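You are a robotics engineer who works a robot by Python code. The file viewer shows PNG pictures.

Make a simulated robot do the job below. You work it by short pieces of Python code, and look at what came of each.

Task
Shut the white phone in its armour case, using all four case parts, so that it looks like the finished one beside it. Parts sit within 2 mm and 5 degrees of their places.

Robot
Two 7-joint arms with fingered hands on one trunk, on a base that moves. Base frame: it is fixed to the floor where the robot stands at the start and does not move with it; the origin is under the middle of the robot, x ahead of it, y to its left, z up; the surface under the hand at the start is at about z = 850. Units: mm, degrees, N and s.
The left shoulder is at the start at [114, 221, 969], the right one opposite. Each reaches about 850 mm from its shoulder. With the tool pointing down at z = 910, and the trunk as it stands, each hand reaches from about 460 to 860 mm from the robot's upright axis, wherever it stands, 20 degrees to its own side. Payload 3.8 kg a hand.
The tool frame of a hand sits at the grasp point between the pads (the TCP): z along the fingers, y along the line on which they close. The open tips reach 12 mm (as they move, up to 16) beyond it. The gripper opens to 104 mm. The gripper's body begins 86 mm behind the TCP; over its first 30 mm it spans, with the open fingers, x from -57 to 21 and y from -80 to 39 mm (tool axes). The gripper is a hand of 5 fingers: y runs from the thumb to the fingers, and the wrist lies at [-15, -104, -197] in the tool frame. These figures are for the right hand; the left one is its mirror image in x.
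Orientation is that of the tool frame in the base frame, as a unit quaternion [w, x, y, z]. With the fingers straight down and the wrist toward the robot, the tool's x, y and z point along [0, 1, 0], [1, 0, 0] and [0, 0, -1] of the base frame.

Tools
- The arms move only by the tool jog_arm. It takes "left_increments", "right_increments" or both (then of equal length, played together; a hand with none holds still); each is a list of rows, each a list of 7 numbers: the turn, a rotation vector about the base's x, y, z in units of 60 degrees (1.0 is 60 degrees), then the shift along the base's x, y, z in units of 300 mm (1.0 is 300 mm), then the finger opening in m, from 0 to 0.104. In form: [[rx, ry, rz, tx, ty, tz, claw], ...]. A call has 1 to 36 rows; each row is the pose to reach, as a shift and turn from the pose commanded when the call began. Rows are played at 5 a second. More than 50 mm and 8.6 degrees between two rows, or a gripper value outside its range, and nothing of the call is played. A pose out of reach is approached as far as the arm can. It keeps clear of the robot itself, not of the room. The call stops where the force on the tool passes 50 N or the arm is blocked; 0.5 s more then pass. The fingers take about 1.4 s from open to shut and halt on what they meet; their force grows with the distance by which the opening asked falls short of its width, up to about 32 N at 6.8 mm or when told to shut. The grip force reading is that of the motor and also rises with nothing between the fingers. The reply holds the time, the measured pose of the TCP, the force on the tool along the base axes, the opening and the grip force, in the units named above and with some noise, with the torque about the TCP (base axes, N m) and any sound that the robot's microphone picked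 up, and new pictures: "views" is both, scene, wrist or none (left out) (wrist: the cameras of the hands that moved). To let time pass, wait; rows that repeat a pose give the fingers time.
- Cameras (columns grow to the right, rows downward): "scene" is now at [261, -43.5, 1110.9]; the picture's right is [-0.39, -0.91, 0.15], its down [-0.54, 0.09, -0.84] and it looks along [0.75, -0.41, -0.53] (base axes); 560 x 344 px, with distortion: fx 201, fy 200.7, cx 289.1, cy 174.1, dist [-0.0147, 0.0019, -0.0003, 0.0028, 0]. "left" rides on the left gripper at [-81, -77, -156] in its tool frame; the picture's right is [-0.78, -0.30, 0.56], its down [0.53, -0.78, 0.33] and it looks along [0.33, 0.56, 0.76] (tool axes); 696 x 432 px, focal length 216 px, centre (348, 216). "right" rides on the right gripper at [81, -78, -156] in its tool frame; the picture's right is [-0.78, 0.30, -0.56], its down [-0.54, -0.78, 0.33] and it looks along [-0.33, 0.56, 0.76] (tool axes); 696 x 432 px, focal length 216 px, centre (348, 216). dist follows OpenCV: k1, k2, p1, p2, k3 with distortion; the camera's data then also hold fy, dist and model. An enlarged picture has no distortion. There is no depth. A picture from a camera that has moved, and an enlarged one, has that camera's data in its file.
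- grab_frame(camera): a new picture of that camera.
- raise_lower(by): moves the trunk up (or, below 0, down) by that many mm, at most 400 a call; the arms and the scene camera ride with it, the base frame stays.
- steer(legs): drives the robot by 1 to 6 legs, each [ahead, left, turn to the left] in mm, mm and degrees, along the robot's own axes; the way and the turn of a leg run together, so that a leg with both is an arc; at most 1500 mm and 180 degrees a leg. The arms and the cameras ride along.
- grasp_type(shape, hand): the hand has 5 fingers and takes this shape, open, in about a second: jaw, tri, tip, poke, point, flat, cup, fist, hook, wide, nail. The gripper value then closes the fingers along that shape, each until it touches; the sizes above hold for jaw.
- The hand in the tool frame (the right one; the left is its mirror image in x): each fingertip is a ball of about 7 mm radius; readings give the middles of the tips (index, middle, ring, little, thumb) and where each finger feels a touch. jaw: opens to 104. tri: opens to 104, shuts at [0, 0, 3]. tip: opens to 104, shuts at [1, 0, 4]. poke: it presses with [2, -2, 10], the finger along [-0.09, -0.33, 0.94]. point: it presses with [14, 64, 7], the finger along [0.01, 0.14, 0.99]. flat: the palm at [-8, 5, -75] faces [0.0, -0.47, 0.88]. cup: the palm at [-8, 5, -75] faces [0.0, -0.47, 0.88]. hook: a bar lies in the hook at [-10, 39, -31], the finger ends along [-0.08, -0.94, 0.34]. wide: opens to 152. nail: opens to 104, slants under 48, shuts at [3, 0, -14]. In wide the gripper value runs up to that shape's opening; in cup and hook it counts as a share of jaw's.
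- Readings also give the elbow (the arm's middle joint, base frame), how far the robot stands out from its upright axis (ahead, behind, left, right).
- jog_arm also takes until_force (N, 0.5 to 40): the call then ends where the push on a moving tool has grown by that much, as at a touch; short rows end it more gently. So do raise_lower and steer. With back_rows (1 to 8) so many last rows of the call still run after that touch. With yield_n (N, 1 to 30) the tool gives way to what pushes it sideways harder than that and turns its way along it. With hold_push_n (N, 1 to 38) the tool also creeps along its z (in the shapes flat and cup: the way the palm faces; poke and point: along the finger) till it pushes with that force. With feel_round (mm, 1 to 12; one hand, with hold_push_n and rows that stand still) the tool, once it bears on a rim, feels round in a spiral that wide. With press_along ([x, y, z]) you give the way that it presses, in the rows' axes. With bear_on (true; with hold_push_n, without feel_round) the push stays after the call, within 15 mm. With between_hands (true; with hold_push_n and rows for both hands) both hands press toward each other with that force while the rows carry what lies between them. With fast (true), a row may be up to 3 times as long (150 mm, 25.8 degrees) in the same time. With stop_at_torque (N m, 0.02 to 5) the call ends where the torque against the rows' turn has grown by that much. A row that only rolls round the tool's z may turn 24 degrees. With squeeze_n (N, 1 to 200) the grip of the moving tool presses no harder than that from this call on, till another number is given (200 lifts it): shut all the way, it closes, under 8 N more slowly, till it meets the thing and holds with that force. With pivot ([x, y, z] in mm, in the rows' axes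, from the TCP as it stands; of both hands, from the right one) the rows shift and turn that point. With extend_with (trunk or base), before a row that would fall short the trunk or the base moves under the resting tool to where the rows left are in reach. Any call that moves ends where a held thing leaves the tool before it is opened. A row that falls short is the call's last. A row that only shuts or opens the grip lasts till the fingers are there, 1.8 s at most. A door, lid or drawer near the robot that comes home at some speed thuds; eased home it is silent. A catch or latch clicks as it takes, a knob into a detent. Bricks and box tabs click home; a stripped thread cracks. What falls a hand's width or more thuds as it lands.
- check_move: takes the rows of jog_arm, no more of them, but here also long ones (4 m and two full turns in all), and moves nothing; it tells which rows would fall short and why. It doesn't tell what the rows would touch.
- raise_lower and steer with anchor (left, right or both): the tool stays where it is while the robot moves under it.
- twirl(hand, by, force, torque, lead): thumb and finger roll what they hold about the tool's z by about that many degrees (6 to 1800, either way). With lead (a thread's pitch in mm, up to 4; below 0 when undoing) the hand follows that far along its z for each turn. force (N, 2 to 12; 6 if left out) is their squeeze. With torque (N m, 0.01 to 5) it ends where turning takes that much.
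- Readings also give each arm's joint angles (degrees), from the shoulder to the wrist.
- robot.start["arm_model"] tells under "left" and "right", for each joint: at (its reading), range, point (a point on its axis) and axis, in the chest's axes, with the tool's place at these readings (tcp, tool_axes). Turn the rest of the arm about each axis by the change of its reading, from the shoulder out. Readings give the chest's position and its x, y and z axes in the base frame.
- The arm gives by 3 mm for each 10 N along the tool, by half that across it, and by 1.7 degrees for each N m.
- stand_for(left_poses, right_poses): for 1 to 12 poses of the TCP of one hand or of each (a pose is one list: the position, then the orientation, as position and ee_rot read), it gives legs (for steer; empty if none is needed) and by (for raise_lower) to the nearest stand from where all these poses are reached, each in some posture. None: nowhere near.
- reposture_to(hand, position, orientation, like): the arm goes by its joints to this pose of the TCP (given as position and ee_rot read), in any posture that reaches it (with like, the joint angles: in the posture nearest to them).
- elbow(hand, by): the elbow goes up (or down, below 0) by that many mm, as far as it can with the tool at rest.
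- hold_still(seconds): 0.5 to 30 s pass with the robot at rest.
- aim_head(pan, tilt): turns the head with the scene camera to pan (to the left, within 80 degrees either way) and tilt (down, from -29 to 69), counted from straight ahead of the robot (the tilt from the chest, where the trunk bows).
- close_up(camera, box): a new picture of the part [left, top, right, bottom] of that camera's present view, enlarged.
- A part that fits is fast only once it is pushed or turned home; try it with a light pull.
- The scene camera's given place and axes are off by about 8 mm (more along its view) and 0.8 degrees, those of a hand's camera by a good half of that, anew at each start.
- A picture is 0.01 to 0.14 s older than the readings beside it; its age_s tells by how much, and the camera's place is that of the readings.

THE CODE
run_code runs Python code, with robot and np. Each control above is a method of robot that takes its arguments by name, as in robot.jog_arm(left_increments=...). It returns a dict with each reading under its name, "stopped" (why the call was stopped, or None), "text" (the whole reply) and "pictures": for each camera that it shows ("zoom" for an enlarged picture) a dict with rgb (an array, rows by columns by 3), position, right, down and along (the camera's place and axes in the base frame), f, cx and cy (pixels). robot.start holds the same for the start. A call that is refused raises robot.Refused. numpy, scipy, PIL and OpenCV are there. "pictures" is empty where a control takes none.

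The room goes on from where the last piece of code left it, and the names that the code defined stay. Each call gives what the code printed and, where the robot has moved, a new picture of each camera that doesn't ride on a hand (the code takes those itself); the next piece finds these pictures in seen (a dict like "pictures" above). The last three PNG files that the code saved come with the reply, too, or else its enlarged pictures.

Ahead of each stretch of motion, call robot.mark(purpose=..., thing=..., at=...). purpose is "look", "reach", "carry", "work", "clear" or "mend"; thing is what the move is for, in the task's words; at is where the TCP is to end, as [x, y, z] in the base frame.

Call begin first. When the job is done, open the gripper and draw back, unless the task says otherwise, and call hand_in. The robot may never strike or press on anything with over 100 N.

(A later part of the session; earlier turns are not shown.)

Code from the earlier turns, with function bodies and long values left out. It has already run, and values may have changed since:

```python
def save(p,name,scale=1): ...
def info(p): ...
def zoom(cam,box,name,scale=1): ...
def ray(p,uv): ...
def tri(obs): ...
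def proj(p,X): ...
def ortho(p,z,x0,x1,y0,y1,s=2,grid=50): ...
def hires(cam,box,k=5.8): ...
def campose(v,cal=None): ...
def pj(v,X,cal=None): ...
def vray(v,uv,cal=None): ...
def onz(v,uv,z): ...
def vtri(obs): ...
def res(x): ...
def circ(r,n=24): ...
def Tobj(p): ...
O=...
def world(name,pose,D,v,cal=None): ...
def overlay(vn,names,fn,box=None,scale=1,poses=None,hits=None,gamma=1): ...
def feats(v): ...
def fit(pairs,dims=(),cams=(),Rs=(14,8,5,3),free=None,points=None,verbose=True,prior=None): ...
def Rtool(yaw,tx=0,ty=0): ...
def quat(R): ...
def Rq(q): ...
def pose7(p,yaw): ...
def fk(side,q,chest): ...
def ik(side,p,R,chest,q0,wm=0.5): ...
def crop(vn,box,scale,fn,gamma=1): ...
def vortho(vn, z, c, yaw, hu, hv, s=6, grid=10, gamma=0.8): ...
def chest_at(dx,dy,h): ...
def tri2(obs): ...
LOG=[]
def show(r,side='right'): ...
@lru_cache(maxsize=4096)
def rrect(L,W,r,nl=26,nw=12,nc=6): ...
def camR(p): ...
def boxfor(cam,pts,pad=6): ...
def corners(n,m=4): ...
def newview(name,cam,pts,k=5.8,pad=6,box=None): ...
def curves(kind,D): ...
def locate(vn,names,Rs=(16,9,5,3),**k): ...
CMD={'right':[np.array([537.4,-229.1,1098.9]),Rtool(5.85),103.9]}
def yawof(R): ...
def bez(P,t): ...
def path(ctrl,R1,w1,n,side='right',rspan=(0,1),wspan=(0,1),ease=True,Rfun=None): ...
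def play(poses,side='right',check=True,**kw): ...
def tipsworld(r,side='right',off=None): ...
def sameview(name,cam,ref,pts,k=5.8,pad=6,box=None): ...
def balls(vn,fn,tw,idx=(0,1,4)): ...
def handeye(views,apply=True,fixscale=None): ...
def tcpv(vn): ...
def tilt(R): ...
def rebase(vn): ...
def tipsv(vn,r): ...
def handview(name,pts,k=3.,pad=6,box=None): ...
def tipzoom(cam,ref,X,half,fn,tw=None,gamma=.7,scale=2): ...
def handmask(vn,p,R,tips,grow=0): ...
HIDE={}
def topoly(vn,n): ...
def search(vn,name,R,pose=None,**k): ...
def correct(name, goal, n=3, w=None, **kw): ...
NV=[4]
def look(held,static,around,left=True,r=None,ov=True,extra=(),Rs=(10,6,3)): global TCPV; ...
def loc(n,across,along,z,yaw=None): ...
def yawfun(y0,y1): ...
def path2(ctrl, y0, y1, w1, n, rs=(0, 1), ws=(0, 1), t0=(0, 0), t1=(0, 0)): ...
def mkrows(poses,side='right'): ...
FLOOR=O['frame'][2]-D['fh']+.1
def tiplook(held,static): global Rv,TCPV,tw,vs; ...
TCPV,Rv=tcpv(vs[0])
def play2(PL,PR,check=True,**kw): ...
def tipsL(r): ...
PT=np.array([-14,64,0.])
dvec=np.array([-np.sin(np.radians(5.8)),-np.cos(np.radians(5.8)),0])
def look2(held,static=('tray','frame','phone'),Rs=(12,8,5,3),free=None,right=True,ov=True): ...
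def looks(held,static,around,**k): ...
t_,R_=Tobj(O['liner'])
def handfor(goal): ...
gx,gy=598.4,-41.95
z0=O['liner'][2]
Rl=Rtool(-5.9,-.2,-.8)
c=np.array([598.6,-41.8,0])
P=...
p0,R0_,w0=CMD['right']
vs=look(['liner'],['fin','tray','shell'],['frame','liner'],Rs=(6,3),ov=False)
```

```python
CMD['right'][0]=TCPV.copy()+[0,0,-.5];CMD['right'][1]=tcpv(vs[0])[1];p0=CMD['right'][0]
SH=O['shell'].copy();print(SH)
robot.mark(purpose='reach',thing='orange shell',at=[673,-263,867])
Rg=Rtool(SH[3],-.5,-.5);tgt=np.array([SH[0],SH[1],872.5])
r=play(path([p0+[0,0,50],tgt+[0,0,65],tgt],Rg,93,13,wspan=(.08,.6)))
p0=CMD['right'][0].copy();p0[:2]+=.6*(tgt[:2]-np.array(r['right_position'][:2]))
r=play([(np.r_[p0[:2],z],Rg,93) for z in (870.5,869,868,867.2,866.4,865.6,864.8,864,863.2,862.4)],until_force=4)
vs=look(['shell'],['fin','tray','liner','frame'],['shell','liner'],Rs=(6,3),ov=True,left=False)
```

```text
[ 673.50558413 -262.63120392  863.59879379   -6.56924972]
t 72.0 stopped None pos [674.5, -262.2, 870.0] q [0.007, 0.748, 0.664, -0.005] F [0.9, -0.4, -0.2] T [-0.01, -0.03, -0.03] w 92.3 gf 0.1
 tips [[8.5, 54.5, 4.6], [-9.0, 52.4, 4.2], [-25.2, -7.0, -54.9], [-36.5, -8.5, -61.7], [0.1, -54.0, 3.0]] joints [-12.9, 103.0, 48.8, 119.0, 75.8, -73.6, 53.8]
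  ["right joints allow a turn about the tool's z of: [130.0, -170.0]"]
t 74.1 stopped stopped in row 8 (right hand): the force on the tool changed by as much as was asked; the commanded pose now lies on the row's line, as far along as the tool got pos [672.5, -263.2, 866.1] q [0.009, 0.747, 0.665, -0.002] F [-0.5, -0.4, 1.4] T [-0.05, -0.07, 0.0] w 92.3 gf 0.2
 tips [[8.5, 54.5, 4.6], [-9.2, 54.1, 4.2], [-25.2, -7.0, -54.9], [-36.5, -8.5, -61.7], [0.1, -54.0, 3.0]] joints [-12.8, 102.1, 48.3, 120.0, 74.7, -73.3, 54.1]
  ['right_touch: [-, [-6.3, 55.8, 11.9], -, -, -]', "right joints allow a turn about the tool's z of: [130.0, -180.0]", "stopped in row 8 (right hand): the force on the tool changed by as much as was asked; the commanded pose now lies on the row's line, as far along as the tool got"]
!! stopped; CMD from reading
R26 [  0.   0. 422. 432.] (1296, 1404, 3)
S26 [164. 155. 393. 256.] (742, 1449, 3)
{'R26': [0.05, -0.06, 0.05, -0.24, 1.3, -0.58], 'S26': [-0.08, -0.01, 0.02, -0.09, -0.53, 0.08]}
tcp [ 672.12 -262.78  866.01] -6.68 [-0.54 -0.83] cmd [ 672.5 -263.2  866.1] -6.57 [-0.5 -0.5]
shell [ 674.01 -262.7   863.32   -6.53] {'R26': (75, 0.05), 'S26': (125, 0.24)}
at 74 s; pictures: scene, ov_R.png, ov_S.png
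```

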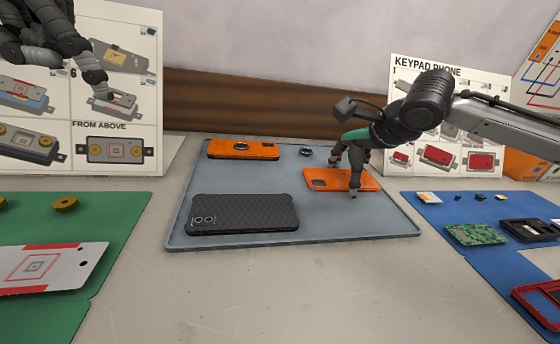

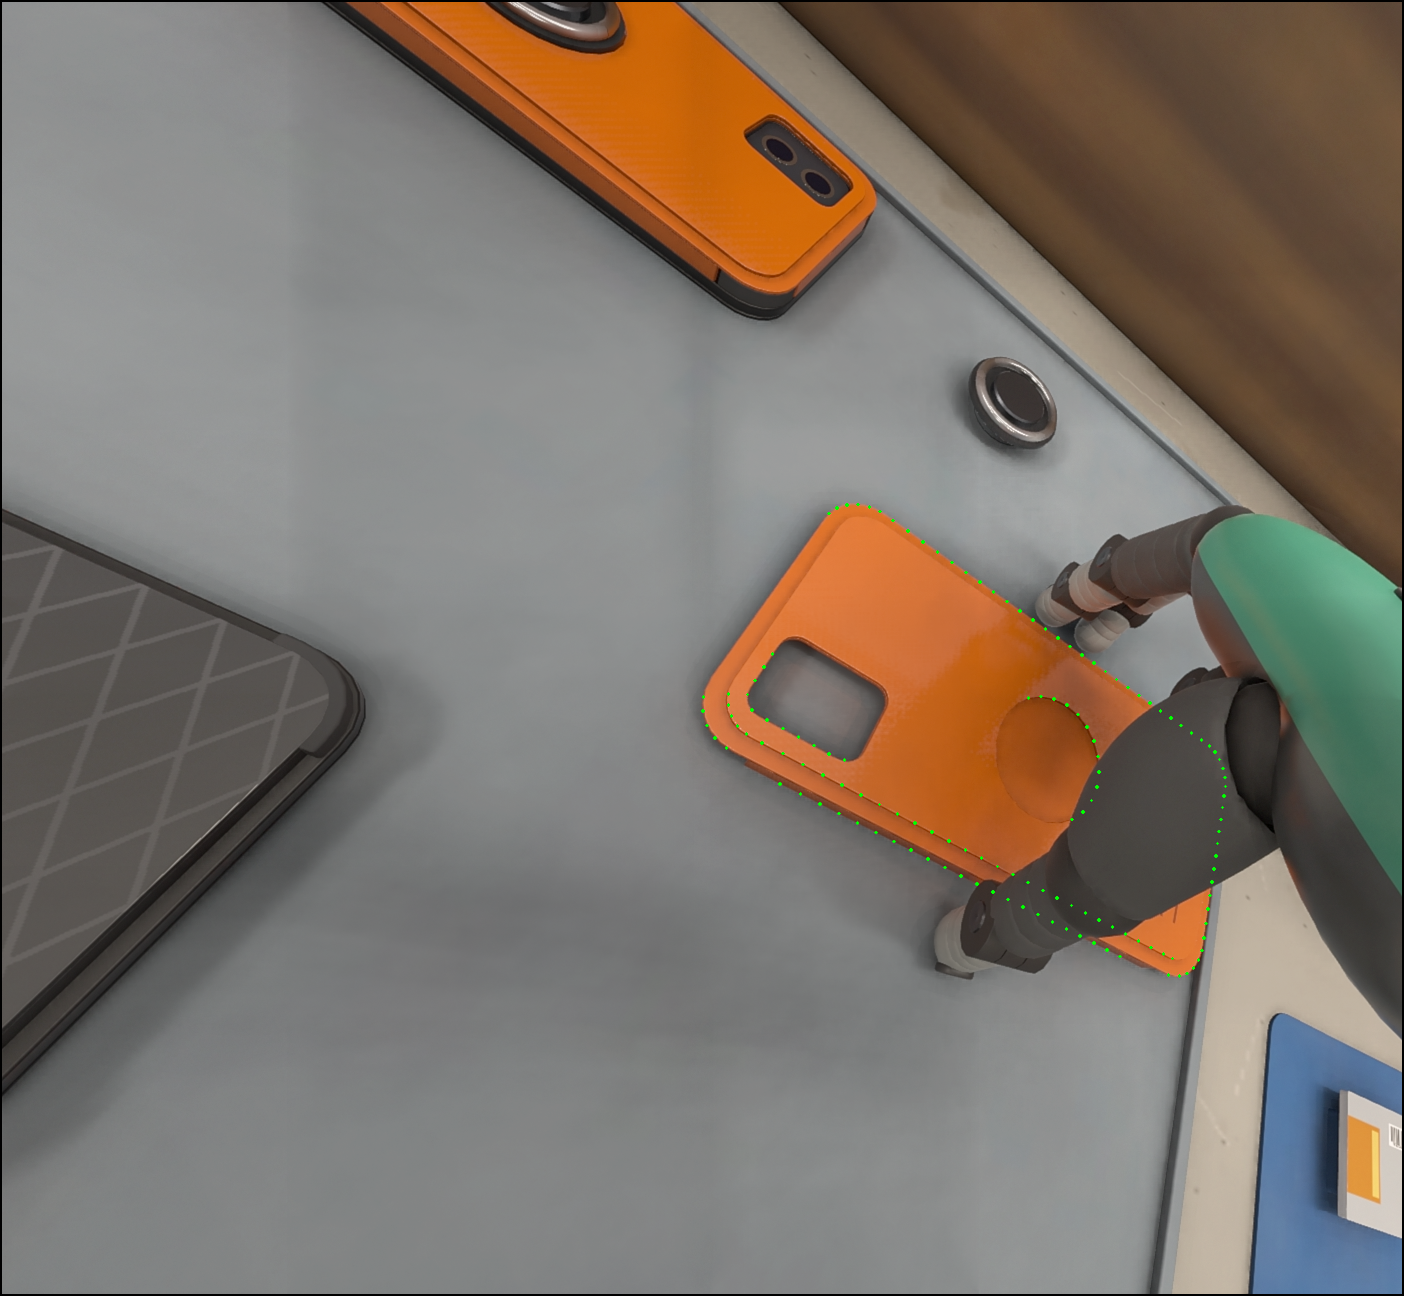

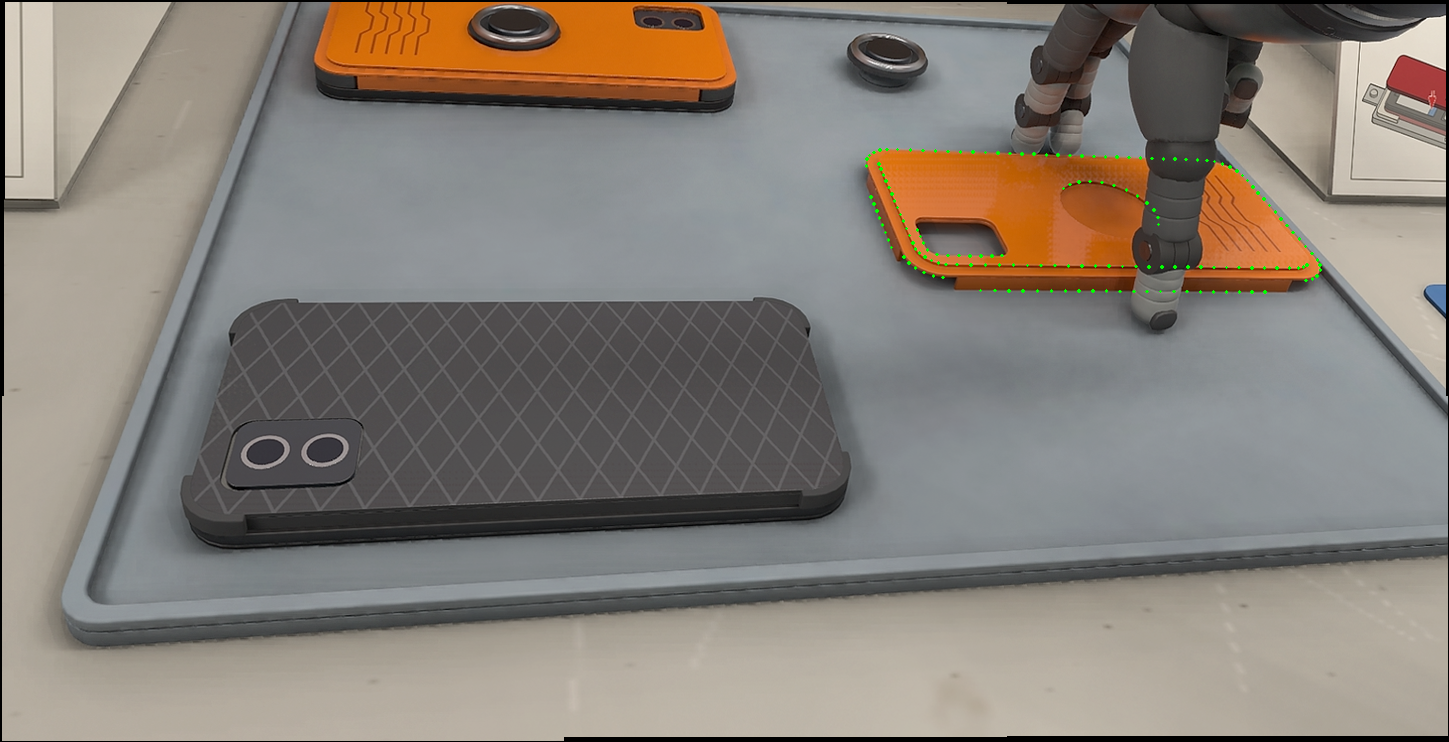

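```python
CMD['right'][0]=TCPV.copy();p0,R0_,w0=CMD['right']
r=play([(p0+[1,0,-.4],R0_,85),(p0+[1.3,0,-.5],R0_,73),(p0+[1.3,0,-.5],R0_,73)],squeeze_n=9)
```

```text
t 75.2 stopped None pos [673.5, -265.0, 866.5] q [0.008, 0.748, 0.664, -0.004] F [-0.7, -0.4, 2.0] T [0.0, 0.01, 0.01] w 80.1 gf 8.9
 tips [[8.5, 47.3, 4.2], [-8.0, 46.8, 3.8], [-25.4, -6.9, -61.0], [-36.7, -8.4, -67.0], [-0.3, -45.9, 2.9]] joints [-12.9, 102.3, 48.3, 119.5, 75.1, -73.3, 53.7]
  ['right_touch: [[8.6, 42.5, 4.4], [-8.1, 43.7, 6.9], -, -, [0.8, -42.0, 4.7]]', "right joints allow a turn about the tool's z of: [130.0, -180.0]"]
at 75 s; pictures: scene
```

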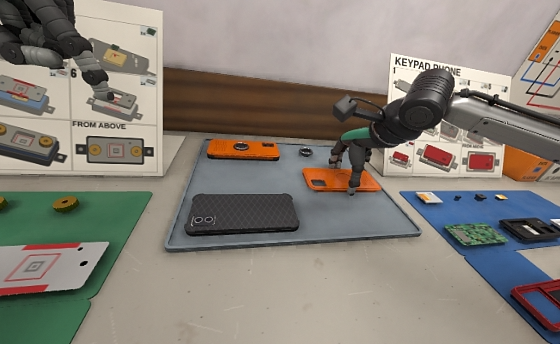

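```python
robot.mark(purpose='carry',thing='orange shell',at=[598,-42,873])
p0,R0_,w0=CMD['right']
r=play([(p0+[0,y,z],R0_,73) for y,z in ((0,2),(.3,5),(1,8.5),(2,12))])
```

```text
t 76.8 stopped stopped in row 4 (right hand): the held thing left the tool; the commanded pose is now the measured one pos [672.2, -263.2, 878.6] q [0.008, 0.747, 0.665, -0.003] F [-0.4, 0.3, -0.5] T [-0.02, 0.01, 0.01] w 75.1 gf 0.0
 tips [[7.9, 44.5, 4.5], [-8.1, 44.3, 4.8], [-24.8, -7.4, -58.3], [-36.6, -8.7, -62.2], [-0.2, -43.4, 3.1]] joints [-11.8, 103.0, 48.9, 119.1, 76.5, -74.4, 53.4]
  ["right joints allow a turn about the tool's z of: [120.0, -170.0]", 'stopped in row 4 (right hand): the held thing left the tool; the commanded pose is now the measured one']
!! stopped; CMD from reading
at 77 s; pictures: scene
```

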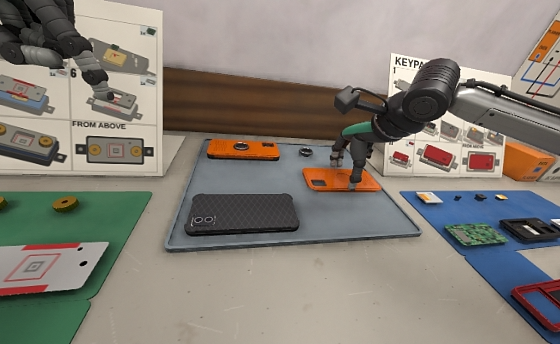

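```python
vs=look(['shell'],['fin','tray','liner','frame'],['shell','liner'],Rs=(12,6,3),ov=True,left=False)
fit([(v,'shell') for v in ['R26','S26']],['spt','s2h','sh'],Rs=(3,),free={'shell':[]}) if False else None
tw=tipsv(vs[0],r);print(tw.round(1))
tipzoom('scene',vs[1],tw[4]+[0,0,-8],22,'a.png',tw[[0,1,4]],scale=2);
```

```text
R27 [  0.   0. 415. 432.] (1296, 1385, 3)
S27 [164. 155. 393. 256.] (742, 1449, 3)
{'R27': [-0.04, 0.01, -0.02, 0.29, 0.4, -0.29], 'S27': [-0.08, -0.01, 0.02, -0.12, -0.53, 0.04]}
tcp [ 672.25 -262.15  877.79] -6.69 [-0.33 -0.83] cmd [ 672.2 -263.2  878.6] -6.57 [-0.5 -0.5]
shell [ 673.55 -262.58  863.32   -6.42] {'R27': (72, 0.08), 'S27': (135, 0.25)}
[[ 717.4 -259.6  873.4]
 [ 715.3 -275.4  873.4]
 [ 661.8 -285.   936.4]
 [ 659.1 -296.6  940.5]
 [ 629.1 -257.3  874.4]]
at 77 s; pictures: ov_R.png, ov_S.png, a.png
```

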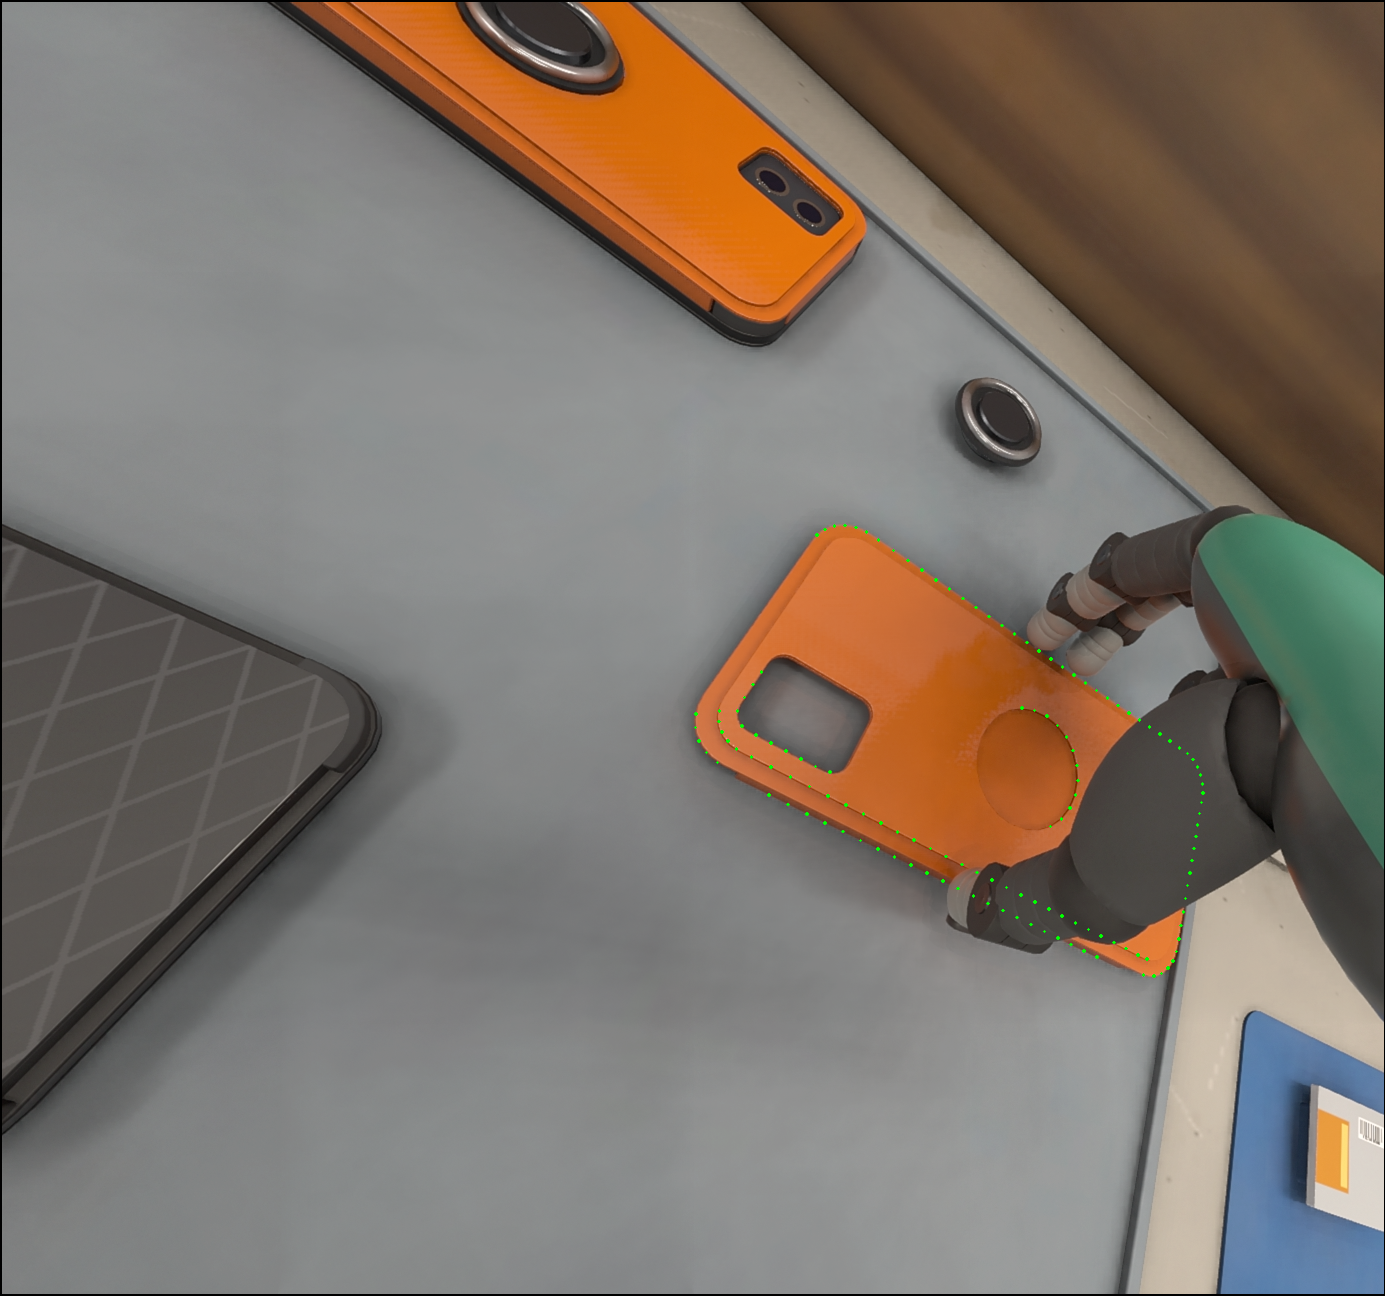

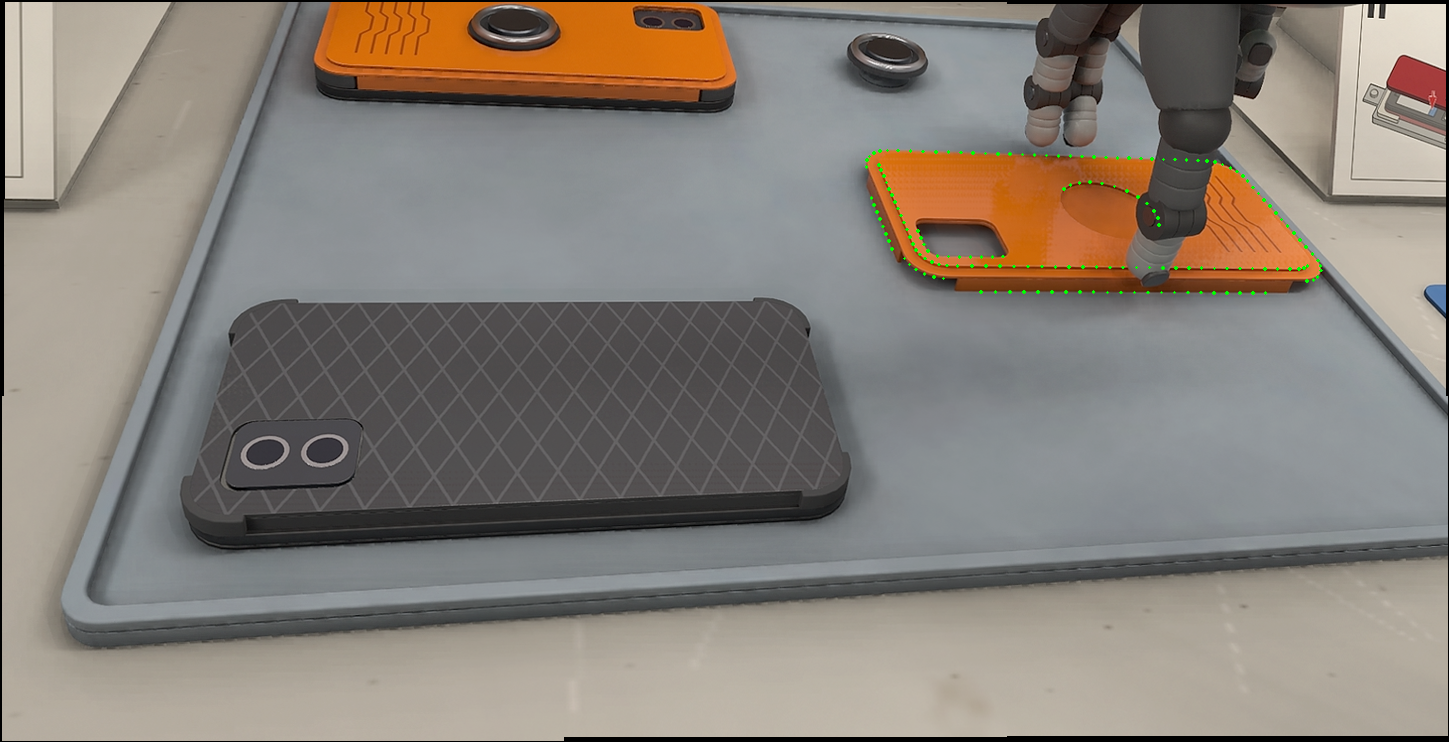

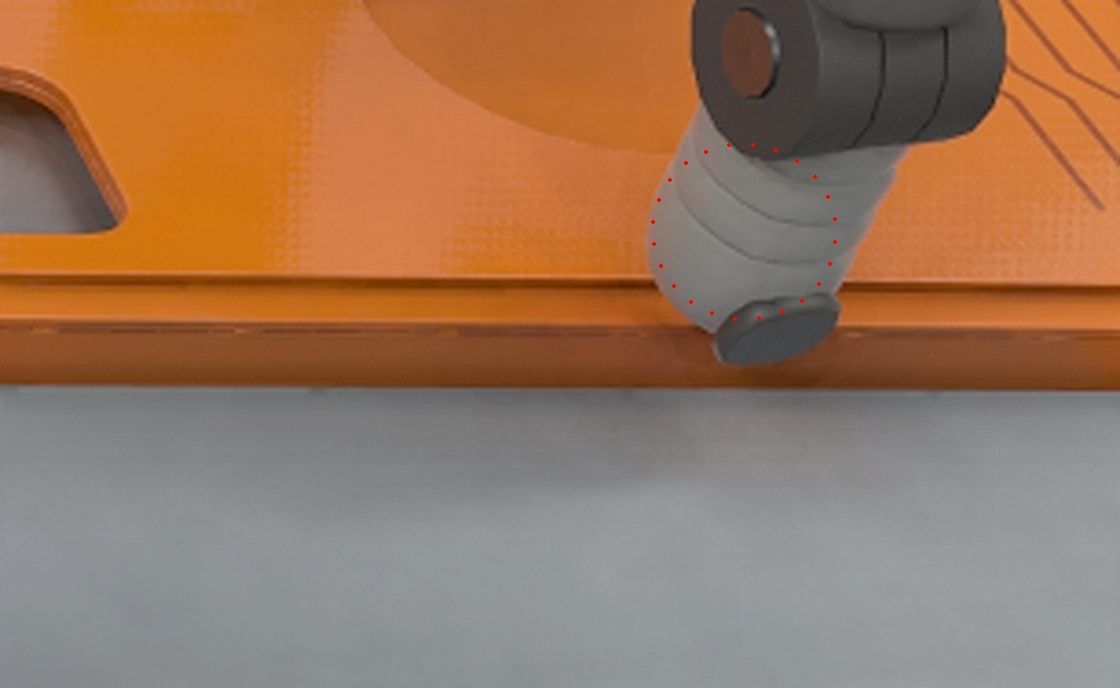

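```python
CMD['right'][0]=TCPV.copy();CMD['right'][1]=tcpv(vs[0])[1]
CMD['left'][0]=np.mean([x['left_position'] for x in LOG[-6:]],0)
RL=Rtool(-86,1,0)
goal=loc('shell',0,84.2+10.5,FLOOR+8.2);print(goal.round(1))
robot.mark(purpose='mend',thing='orange shell',at=[float(a) for a in (goal-RL@PT).round()])
tl=goal-RL@PT
n=14
PL=path([tl+[-15,60,130],tl+[0,0,70],tl+[0,0,3]],RL,104,n,side='left')
RgS=Rtool(-5.9,-.7,4.1)
PR=path([loc('shell',0,-4.5,879),loc('shell',0,-4.5,870.5)],RgS,92,7,wspan=(0,.5));PR+=[PR[-1]]*(n-7)
more=[(tl+dvec*14,RL,104),(tl+dvec*14+[0,0,13],RL,104)]
print(robot.check_move(left_increments=mkrows(PL+more,'left'),right_increments=mkrows(PR+PR[-2:]))['text'])
ch=(np.array(r['chest position']),np.array(r['chest axes']).T)
q,e,m=ik('left',more[0][0],RL,ch,np.array(r['left_joint angles'],float),wm=0);print(q.round(),e,m,fk('left',q,ch)[2][[3,5]].round(),r['left_elbow'])
```

```text
[ 683.1 -168.4  863.7]
every row is in reach
left fingertips at the last pose, as now bent (base frame): [[682.0, -181.0, 876.0], [701.0, -111.0, 936.0], [716.0, -107.0, 940.0], [728.0, -107.0, 945.0], [677.0, -150.0, 904.0]]
right fingertips at the last pose, as now bent (base frame): [[718.0, -264.0, 867.0], [716.0, -280.0, 866.0], [663.0, -296.0, 926.0], [660.0, -307.0, 930.0], [630.0, -263.0, 867.0]]
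[119.  -7. -82.  48. 113. -71. -39.] 0.00011028706442590491 16.351870495389026 [[ 465.  209. 1006.]
 [ 699.  -16. 1064.]] [413.2, 393.1, 1050.4]
at 77 s; pictures: scene
```

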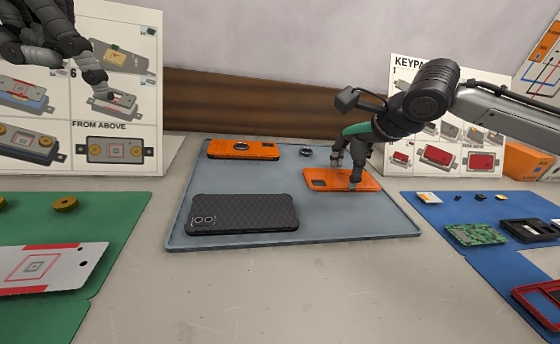

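```python
r=play2(PL,PR,check=False);print(r['left_elbow'],tipsL(r)[0].round(1))
NV[0]+=1;k=NV[0];newview('S%d'%k,'scene',corners('frame')+corners('shell'),pad=14);handmask('S%d'%k,np.array(r['right_position']),Rq(r['right_ee_rot']),r['right_fingertips'],1)
locate('S%d'%k,['tray','liner','frame'],Rs=(8,5,3),verbose=False)
tipzoom('scene','S%d'%k,tipsL(r)[0]+[0,-10,-3],22,'a.png',tipsL(r)[[0]],scale=2)
tipzoom('right',vs[0],tipsL(r)[0],60,'b.png',None,scale=1.5);
```

```text
t 80.2 stopped None pos [692.4, -103.2, 868.7] q [-0.013, 0.999, 0.036, -0.001] F [0.1, -0.6, 0.0] T [0.01, 0.02, -0.01] w 0.1 gf 0.0
 tips [[-14.7, 61.8, 0.7], [9.7, -7.2, -58.4], [24.9, -10.0, -61.5], [37.3, -9.6, -67.3], [-16.6, 30.3, -26.5]] joints [121.4, -3.8, -85.5, 50.2, 116.6, -70.6, -39.1]
  ["left joints allow a turn about the tool's z of: [20.0, -120.0]", "right joints allow a turn about the tool's z of: [140.0, -190.0]"]
t 80.2 stopped None pos [674.2, -266.8, 870.0] q [-0.019, 0.742, 0.669, 0.029] F [0.1, -0.3, -0.1] T [-0.02, 0.03, 0.02] w 93.8 gf 0.1
 tips [[7.1, 53.9, 4.2], [-7.4, 53.5, 3.6], [-24.8, -5.8, -56.6], [-37.3, -7.6, -62.3], [0.2, -54.0, 3.1]] joints [-9.4, 98.7, 45.7, 119.0, 77.4, -70.5, 51.3]
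  ["left joints allow a turn about the tool's z of: [20.0, -120.0]", "right joints allow a turn about the tool's z of: [140.0, -190.0]"]
[465.6, 221.4, 1015.0] [ 682.2 -165.9  866.4]
S28 [165. 155. 393. 257.] (744, 1447, 3)
at 80 s; pictures: scene, a.png, b.png
```

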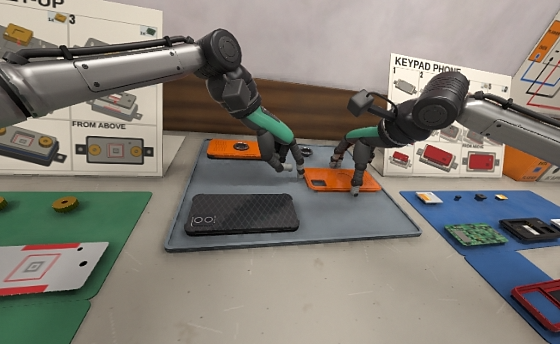

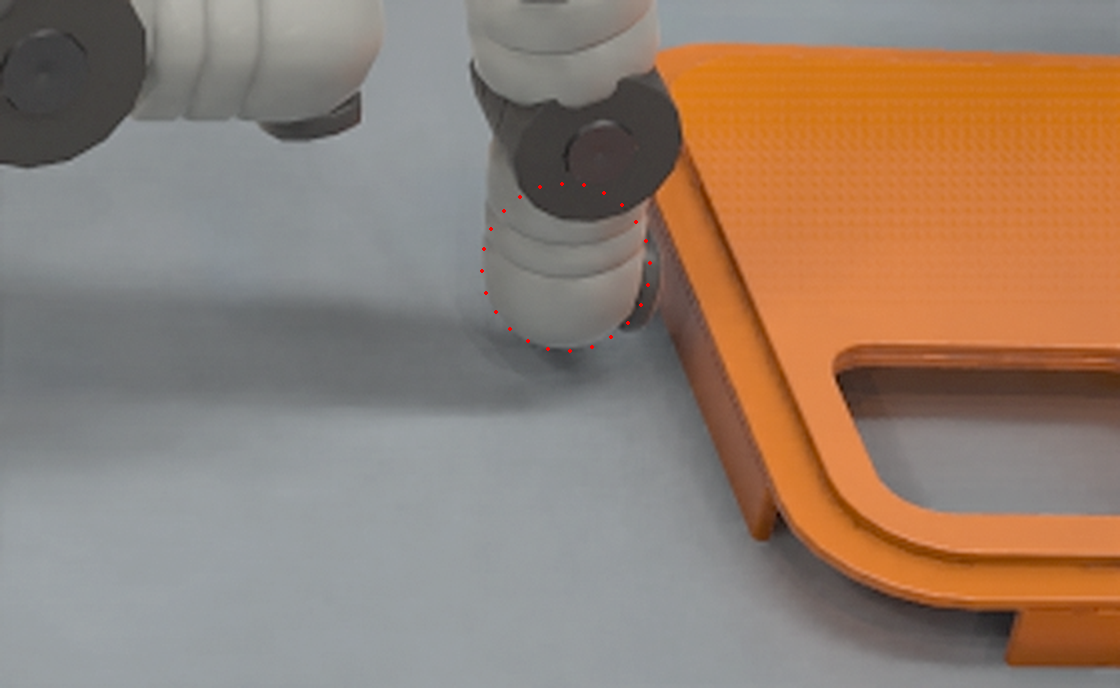

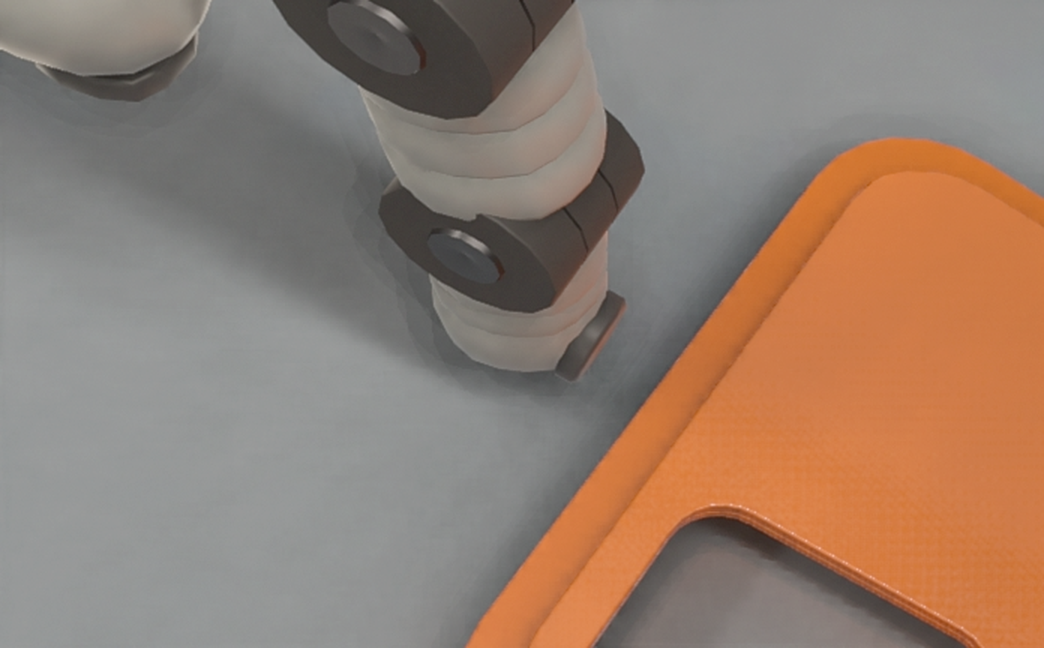

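```python
p0=CMD['left'][0]
PLs=[(p0+dvec*s+[.5,0,z],RL,104) for s,z in ((1,-2),(3,-3.3),(6,-3.5),(8.5,-3.5),(10.5,-3.5),(12,-3.5),(13.5,-3.5),(15,-3.5),(16.5,-3.5),(18,-3.5),(19.5,-3.5))]
r=play(PLs,side='left',until_force=3);print(tipsL(r)[0].round(1))
if r['stopped']:
    p0=CMD['left'][0]
    PLs=[(p0+dvec*(.6+(168-np.sqrt(168**2-z*z))+z*.02)+[0,0,z],RL,104) for z in (.3,1.5,4,7,10,12,12.6)]
    r=play(PLs,side='left');print(tipsL(r)[0].round(1))
    O['shell']=np.r_[loc('shell',0,-4.2,O['shell'][2]+6),-6,0,-4.1]
    vs=look(['shell'],['fin','tray','liner','frame'],['shell','liner'],Rs=(14,8,5,3),ov=True,left=False)
    t_,Rl_=Tobj(O['shell']);R=tcpv(vs[0])[1];print('shell top in tool',(R.T@(t_-TCPV)).round(2))
```

```text
t 82.3 stopped stopped in row 8 (left hand): the force on the tool changed by as much as was asked; the commanded pose now lies on the row's line, as far along as the tool got pos [694.2, -113.7, 864.2] q [-0.01, 0.999, 0.034, 0.0] F [0.6, 3.4, 0.5] T [-0.02, 0.0, -0.09] w 96.3 gf 0.0
 tips [[-13.5, 60.5, 1.1], [9.7, -7.2, -58.4], [24.9, -10.0, -61.5], [37.3, -9.6, -67.3], [-16.6, 30.3, -26.5]] joints [120.9, -6.4, -85.0, 47.3, 116.0, -70.6, -39.7]
  ['left_touch: [[-15.8, 67.2, 0.9], -, -, -, -]', "left joints allow a turn about the tool's z of: [10.0, -110.0]", "stopped in row 8 (left hand): the force on the tool changed by as much as was asked; the commanded pose now lies on the row's line, as far along as the tool got"]
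!! stopped; CMD from reading
[ 684.8 -174.9  861.9]
t 83.9 stopped None pos [692.6, -113.5, 877.1] q [-0.013, 0.999, 0.035, -0.001] F [-0.5, 5.2, 0.5] T [0.01, -0.01, -0.09] w 0.0 gf 0.0
 tips [[-13.9, 62.9, 0.2], [9.7, -7.2, -58.4], [24.9, -10.0, -61.5], [37.3, -9.6, -67.3], [-16.6, 30.3, -26.5]] joints [121.9, -6.9, -84.1, 46.0, 116.1, -72.1, -39.7]
  ['left_touch: [[-15.6, 69.3, 0.9], -, -, -, -]', "left joints allow a turn about the tool's z of: [10.0, -110.0]"]
[ 683.1 -177.2  875.3]
R29 [  0.   0. 425. 432.] (1296, 1409, 3)
S29 [164. 151. 395. 256.] (754, 1451, 3)
{'R29': [0.16, 0.26, 0.07, -0.81, 1.56, -1.55], 'S29': [-0.04, 0.02, 0.01, -0.34, -0.3, 0.04]}
tcp [ 671.59 -266.59  870.53] -6.1 [-1.03  3.88] cmd [ 673.1  -267.05  870.5 ] -5.93 [-0.7  4.1]
shell [ 671.38 -266.09  870.55   -6.15    0.25   -4.74] {'R29': (72, 0.33), 'S29': (113, 0.7)}
shell top in tool [ 0.47 -0.26  0.01]
at 84 s; pictures: scene, ov_R.png, ov_S.png
```

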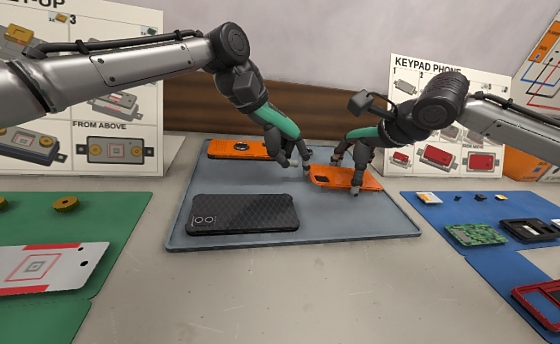

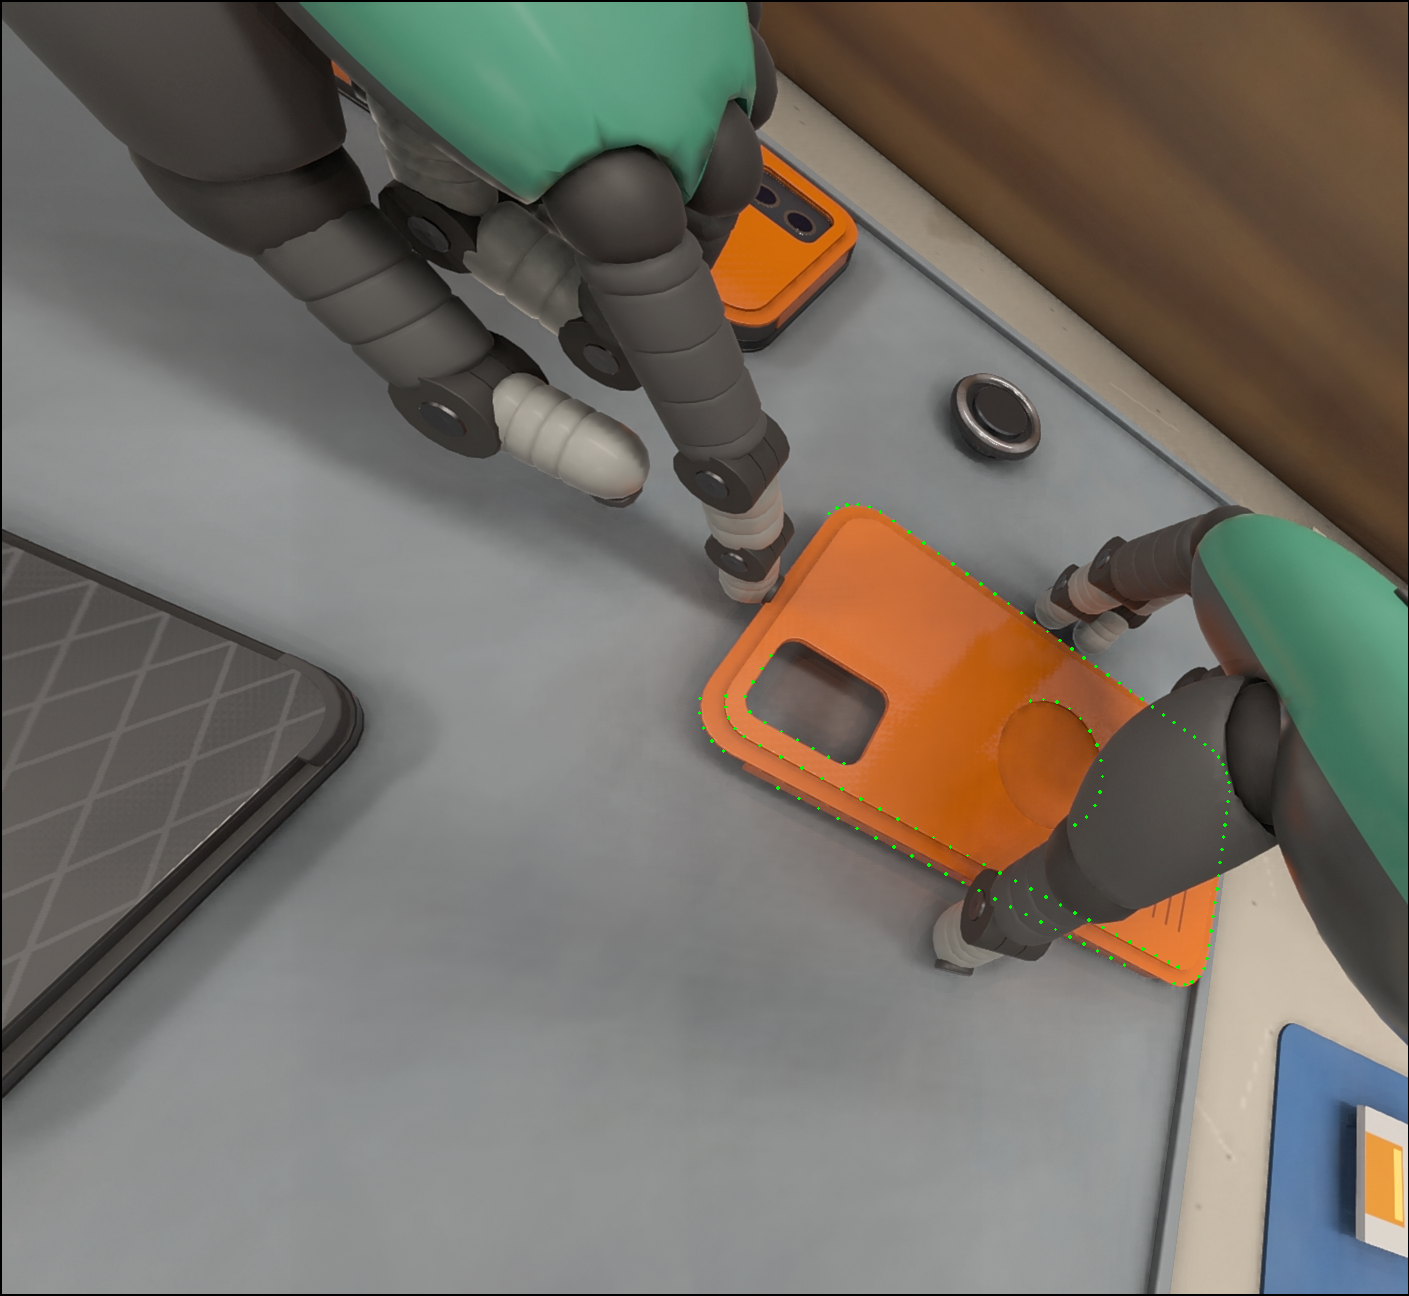

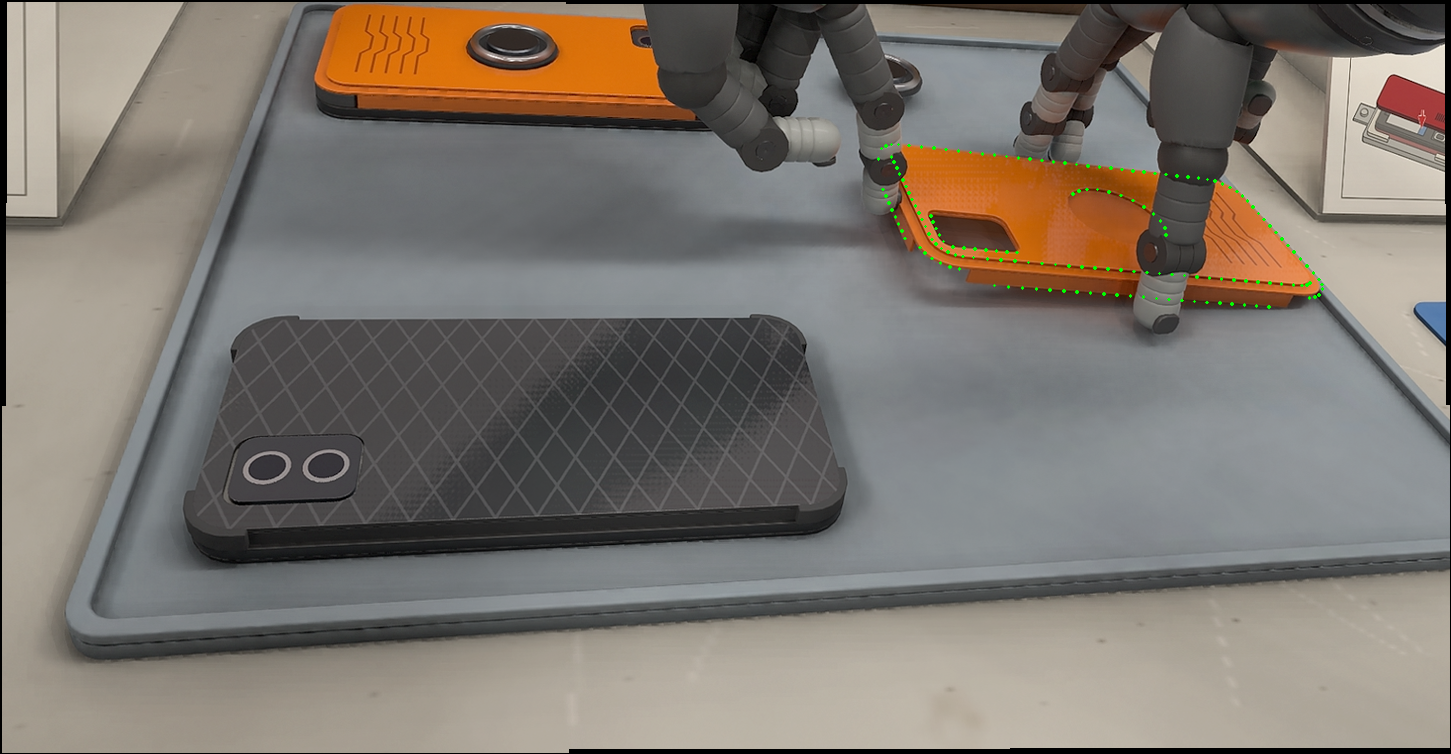

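```python
robot.mark(purpose='reach',thing='orange shell',at=[672,-267,870])
CMD['right'][0]=TCPV.copy();p0,R0_,w0=CMD['right'];RgS=Rtool(-6.0,-.5,4.8)
r=play([(p0+[0,0,0],RgS,85),(p0+[0,0,0],RgS,73),(p0+[0,0,0],RgS,73)],squeeze_n=9)
```

```text
t 85.6 stopped None pos [673.7, -266.1, 871.5] q [-0.024, 0.742, 0.669, 0.032] F [0.3, 1.1, 0.5] T [0.01, 0.03, -0.03] w 80.0 gf 9.0
 tips [[9.1, 46.4, 3.5], [-7.7, 46.8, 4.0], [-24.6, -5.8, -61.5], [-35.5, -6.9, -66.8], [-0.1, -45.7, 3.1]] joints [-9.3, 98.5, 45.8, 118.7, 78.3, -70.4, 51.0]
  ['left_touch: [[-16.2, 68.8, 0.1], -, -, -, -]', 'right_touch: [[9.2, 41.9, 4.7], [-8.2, 42.2, 4.6], -, -, [0.3, -39.8, 2.4]]', "right joints allow a turn about the tool's z of: [140.0, -190.0]"]
at 86 s; pictures: scene
```

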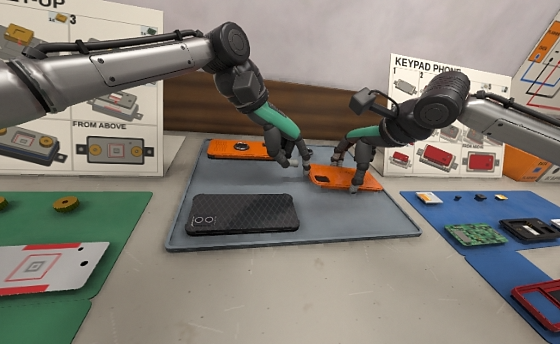

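```python
robot.mark(purpose='carry',thing='orange shell',at=[597,-42,871])
fit([(v,'liner') for v in ['S26','S27','R27','R26','S29','R25','S25']],Rs=(4,3),free={'liner':[0,1,2,3]})
HIDE['frame']=['liner'];fit([(v,'frame') for v in ['S26','S27','R27','R26','S29','R25','S25']],Rs=(4,3),free={'frame':[0,1,3]})
pl=CMD['left'][0];pr=CMD['right'][0].copy()
PL=[(pl-dvec*s+[0,0,z],RL,104) for s,z in [(3,0),(9,1),(21,8)]]
save_=CMD['left'];CMD['left']=[PL[-1][0],RL,104]
PL+=path([PL[-1][0]+[-5,60,70],np.array([635,165,1030.])],Rtool(-95.8,1,0),104,11,side='left');CMD['left']=save_
tgt=np.array([O['liner'][0]-1,O['liner'][1]-.4,877.5])
PR=[(pr,RgS,73)]*2+[(pr+[0,1,2],RgS,73),(pr+[0,2.5,7],Rtool(-6,-.5,3.6),73),(pr+[0,5,13],Rtool(-6,-.6,2),73)]
save_=CMD['right'];CMD['right']=[PR[-1][0],PR[-1][1],73];p5=PR[-1][0]
PR+=path([p5+[-3,20,28],tgt+[0,-20,40],tgt],Rtool(O['liner'][3],-.6,0),73,14,rspan=(0,.3));CMD['right']=save_
PL+=[PL[-1]]*(len(PR)-len(PL))
Lp=np.array([[-14,62,0],[-17,31,-27],[-10,45,-70],[-81,-77,-156],[15,-104,-197],[0,-30,-100]]);Rp=np.array([[81,-78,-156],[9,46,4],[10,40,-75],[0,-50,-100],[-15,-104,-197],[84,0,4]])
print([round(float(np.linalg.norm((a[0]+Lp@a[1].T)[:,None]-(b[0]+Rp@b[1].T)[None],axis=2).min())) for a,b in zip(PL,PR)])
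r=play2(PL,PR)
O['shell']=np.array([O['liner'][0],O['liner'][1],877.5,O['liner'][3],0,0])
HIDE.update(frame=['shell','liner'],liner=['shell'])
vs=look(['shell'],['fin','tray','frame'],['frame','shell'],Rs=(16,10,6,3),extra=[[660,-300,856],[540,-330,856]])
```

```text
liner [597.95 -41.25 866.31  -5.9   -0.03  -0.01] {'S26': (99, 0.24), 'S27': (101, 0.31), 'R27': (20, 0.22), 'R26': (19, 0.23), 'S29': (99, 0.27), 'R25': (56, 0.23), 'S25': (82, 0.21)}
frame [598.53 -41.75 860.53  -5.81] {'S26': (34, 0.25), 'S27': (34, 0.13), 'R27': (17, 0.03), 'R26': (15, 0.03), 'S29': (34, 0.25), 'R25': (19, 0.23), 'S25': (34, 0.24)}
[9, 15, 27, 37, 55, 75, 96, 118, 138, 151, 154, 154, 151, 145, 132, 121, 114, 109, 106]
t 90.0 stopped None pos [634.8, 163.3, 1028.0] q [-0.012, 0.999, -0.049, 0.001] F [-0.2, -0.4, 0.2] T [-0.02, 0.0, 0.0] w 96.0 gf 0.0
 tips [[-13.9, 62.9, 0.2], [9.7, -7.2, -58.4], [24.9, -10.0, -61.5], [37.3, -9.6, -67.3], [-16.6, 30.3, -26.5]] joints [130.4, 31.1, -72.2, 67.0, 126.5, -100.5, -50.1]
  ['right_touch: [[8.3, 42.6, 3.9], [-8.8, 41.4, 3.8], -, -, [0.5, -41.2, 4.8]]', "left joints allow a turn about the tool's z of: [30.0, -200.0]", "right joints allow a turn about the tool's z of: [30.0, -160.0]"]
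t 90.0 stopped None pos [598.0, -43.0, 877.1] q [0.004, 0.743, 0.67, 0.003] F [1.1, 0.3, 0.6] T [-0.02, 0.01, -0.03] w 81.0 gf 8.9
 tips [[9.1, 46.4, 3.5], [-8.6, 46.8, 3.8], [-25.0, -3.3, -64.7], [-37.5, -5.2, -70.4], [0.9, -46.7, 4.0]] joints [-14.2, 139.9, 57.7, 127.9, 86.6, -72.7, 94.4]
  ['right_touch: [[8.3, 42.6, 3.9], [-8.8, 41.4, 3.8], -, -, [0.5, -41.2, 4.8]]', "left joints allow a turn about the tool's z of: [30.0, -200.0]", "right joints allow a turn about the tool's z of: [30.0, -160.0]"]
R30 [206.  63. 509. 387.] (1080, 1149, 3)
S30 [163. 172. 412. 257.] (591, 1646, 3)
L30 [257. 113. 425. 289.] (738, 696, 3)
{'R30': [-0.12, -0.06, -0.09, -1.0, -0.71, 0.16], 'S30': [-0.07, 0.01, 0.02, -0.34, -0.5, -0.07], 'L30': [-0.14, -0.14, -0.06, -0.99, 0.24, 0.4]}
tcp [597.91 -41.57 877.1 ] -6.07 [-0.55 -0.14] cmd [596.95 -41.65 877.5 ] -5.9 [-0.6 -0. ]
shell [597.87 -41.32 875.26  -6.89  -0.53   0.1 ] {'R30': (78, 0.46), 'S30': (120, 0.25), 'L30': (88, 0.38)}
at 90 s; pictures: scene, ov_R.png, ov_S.png
```

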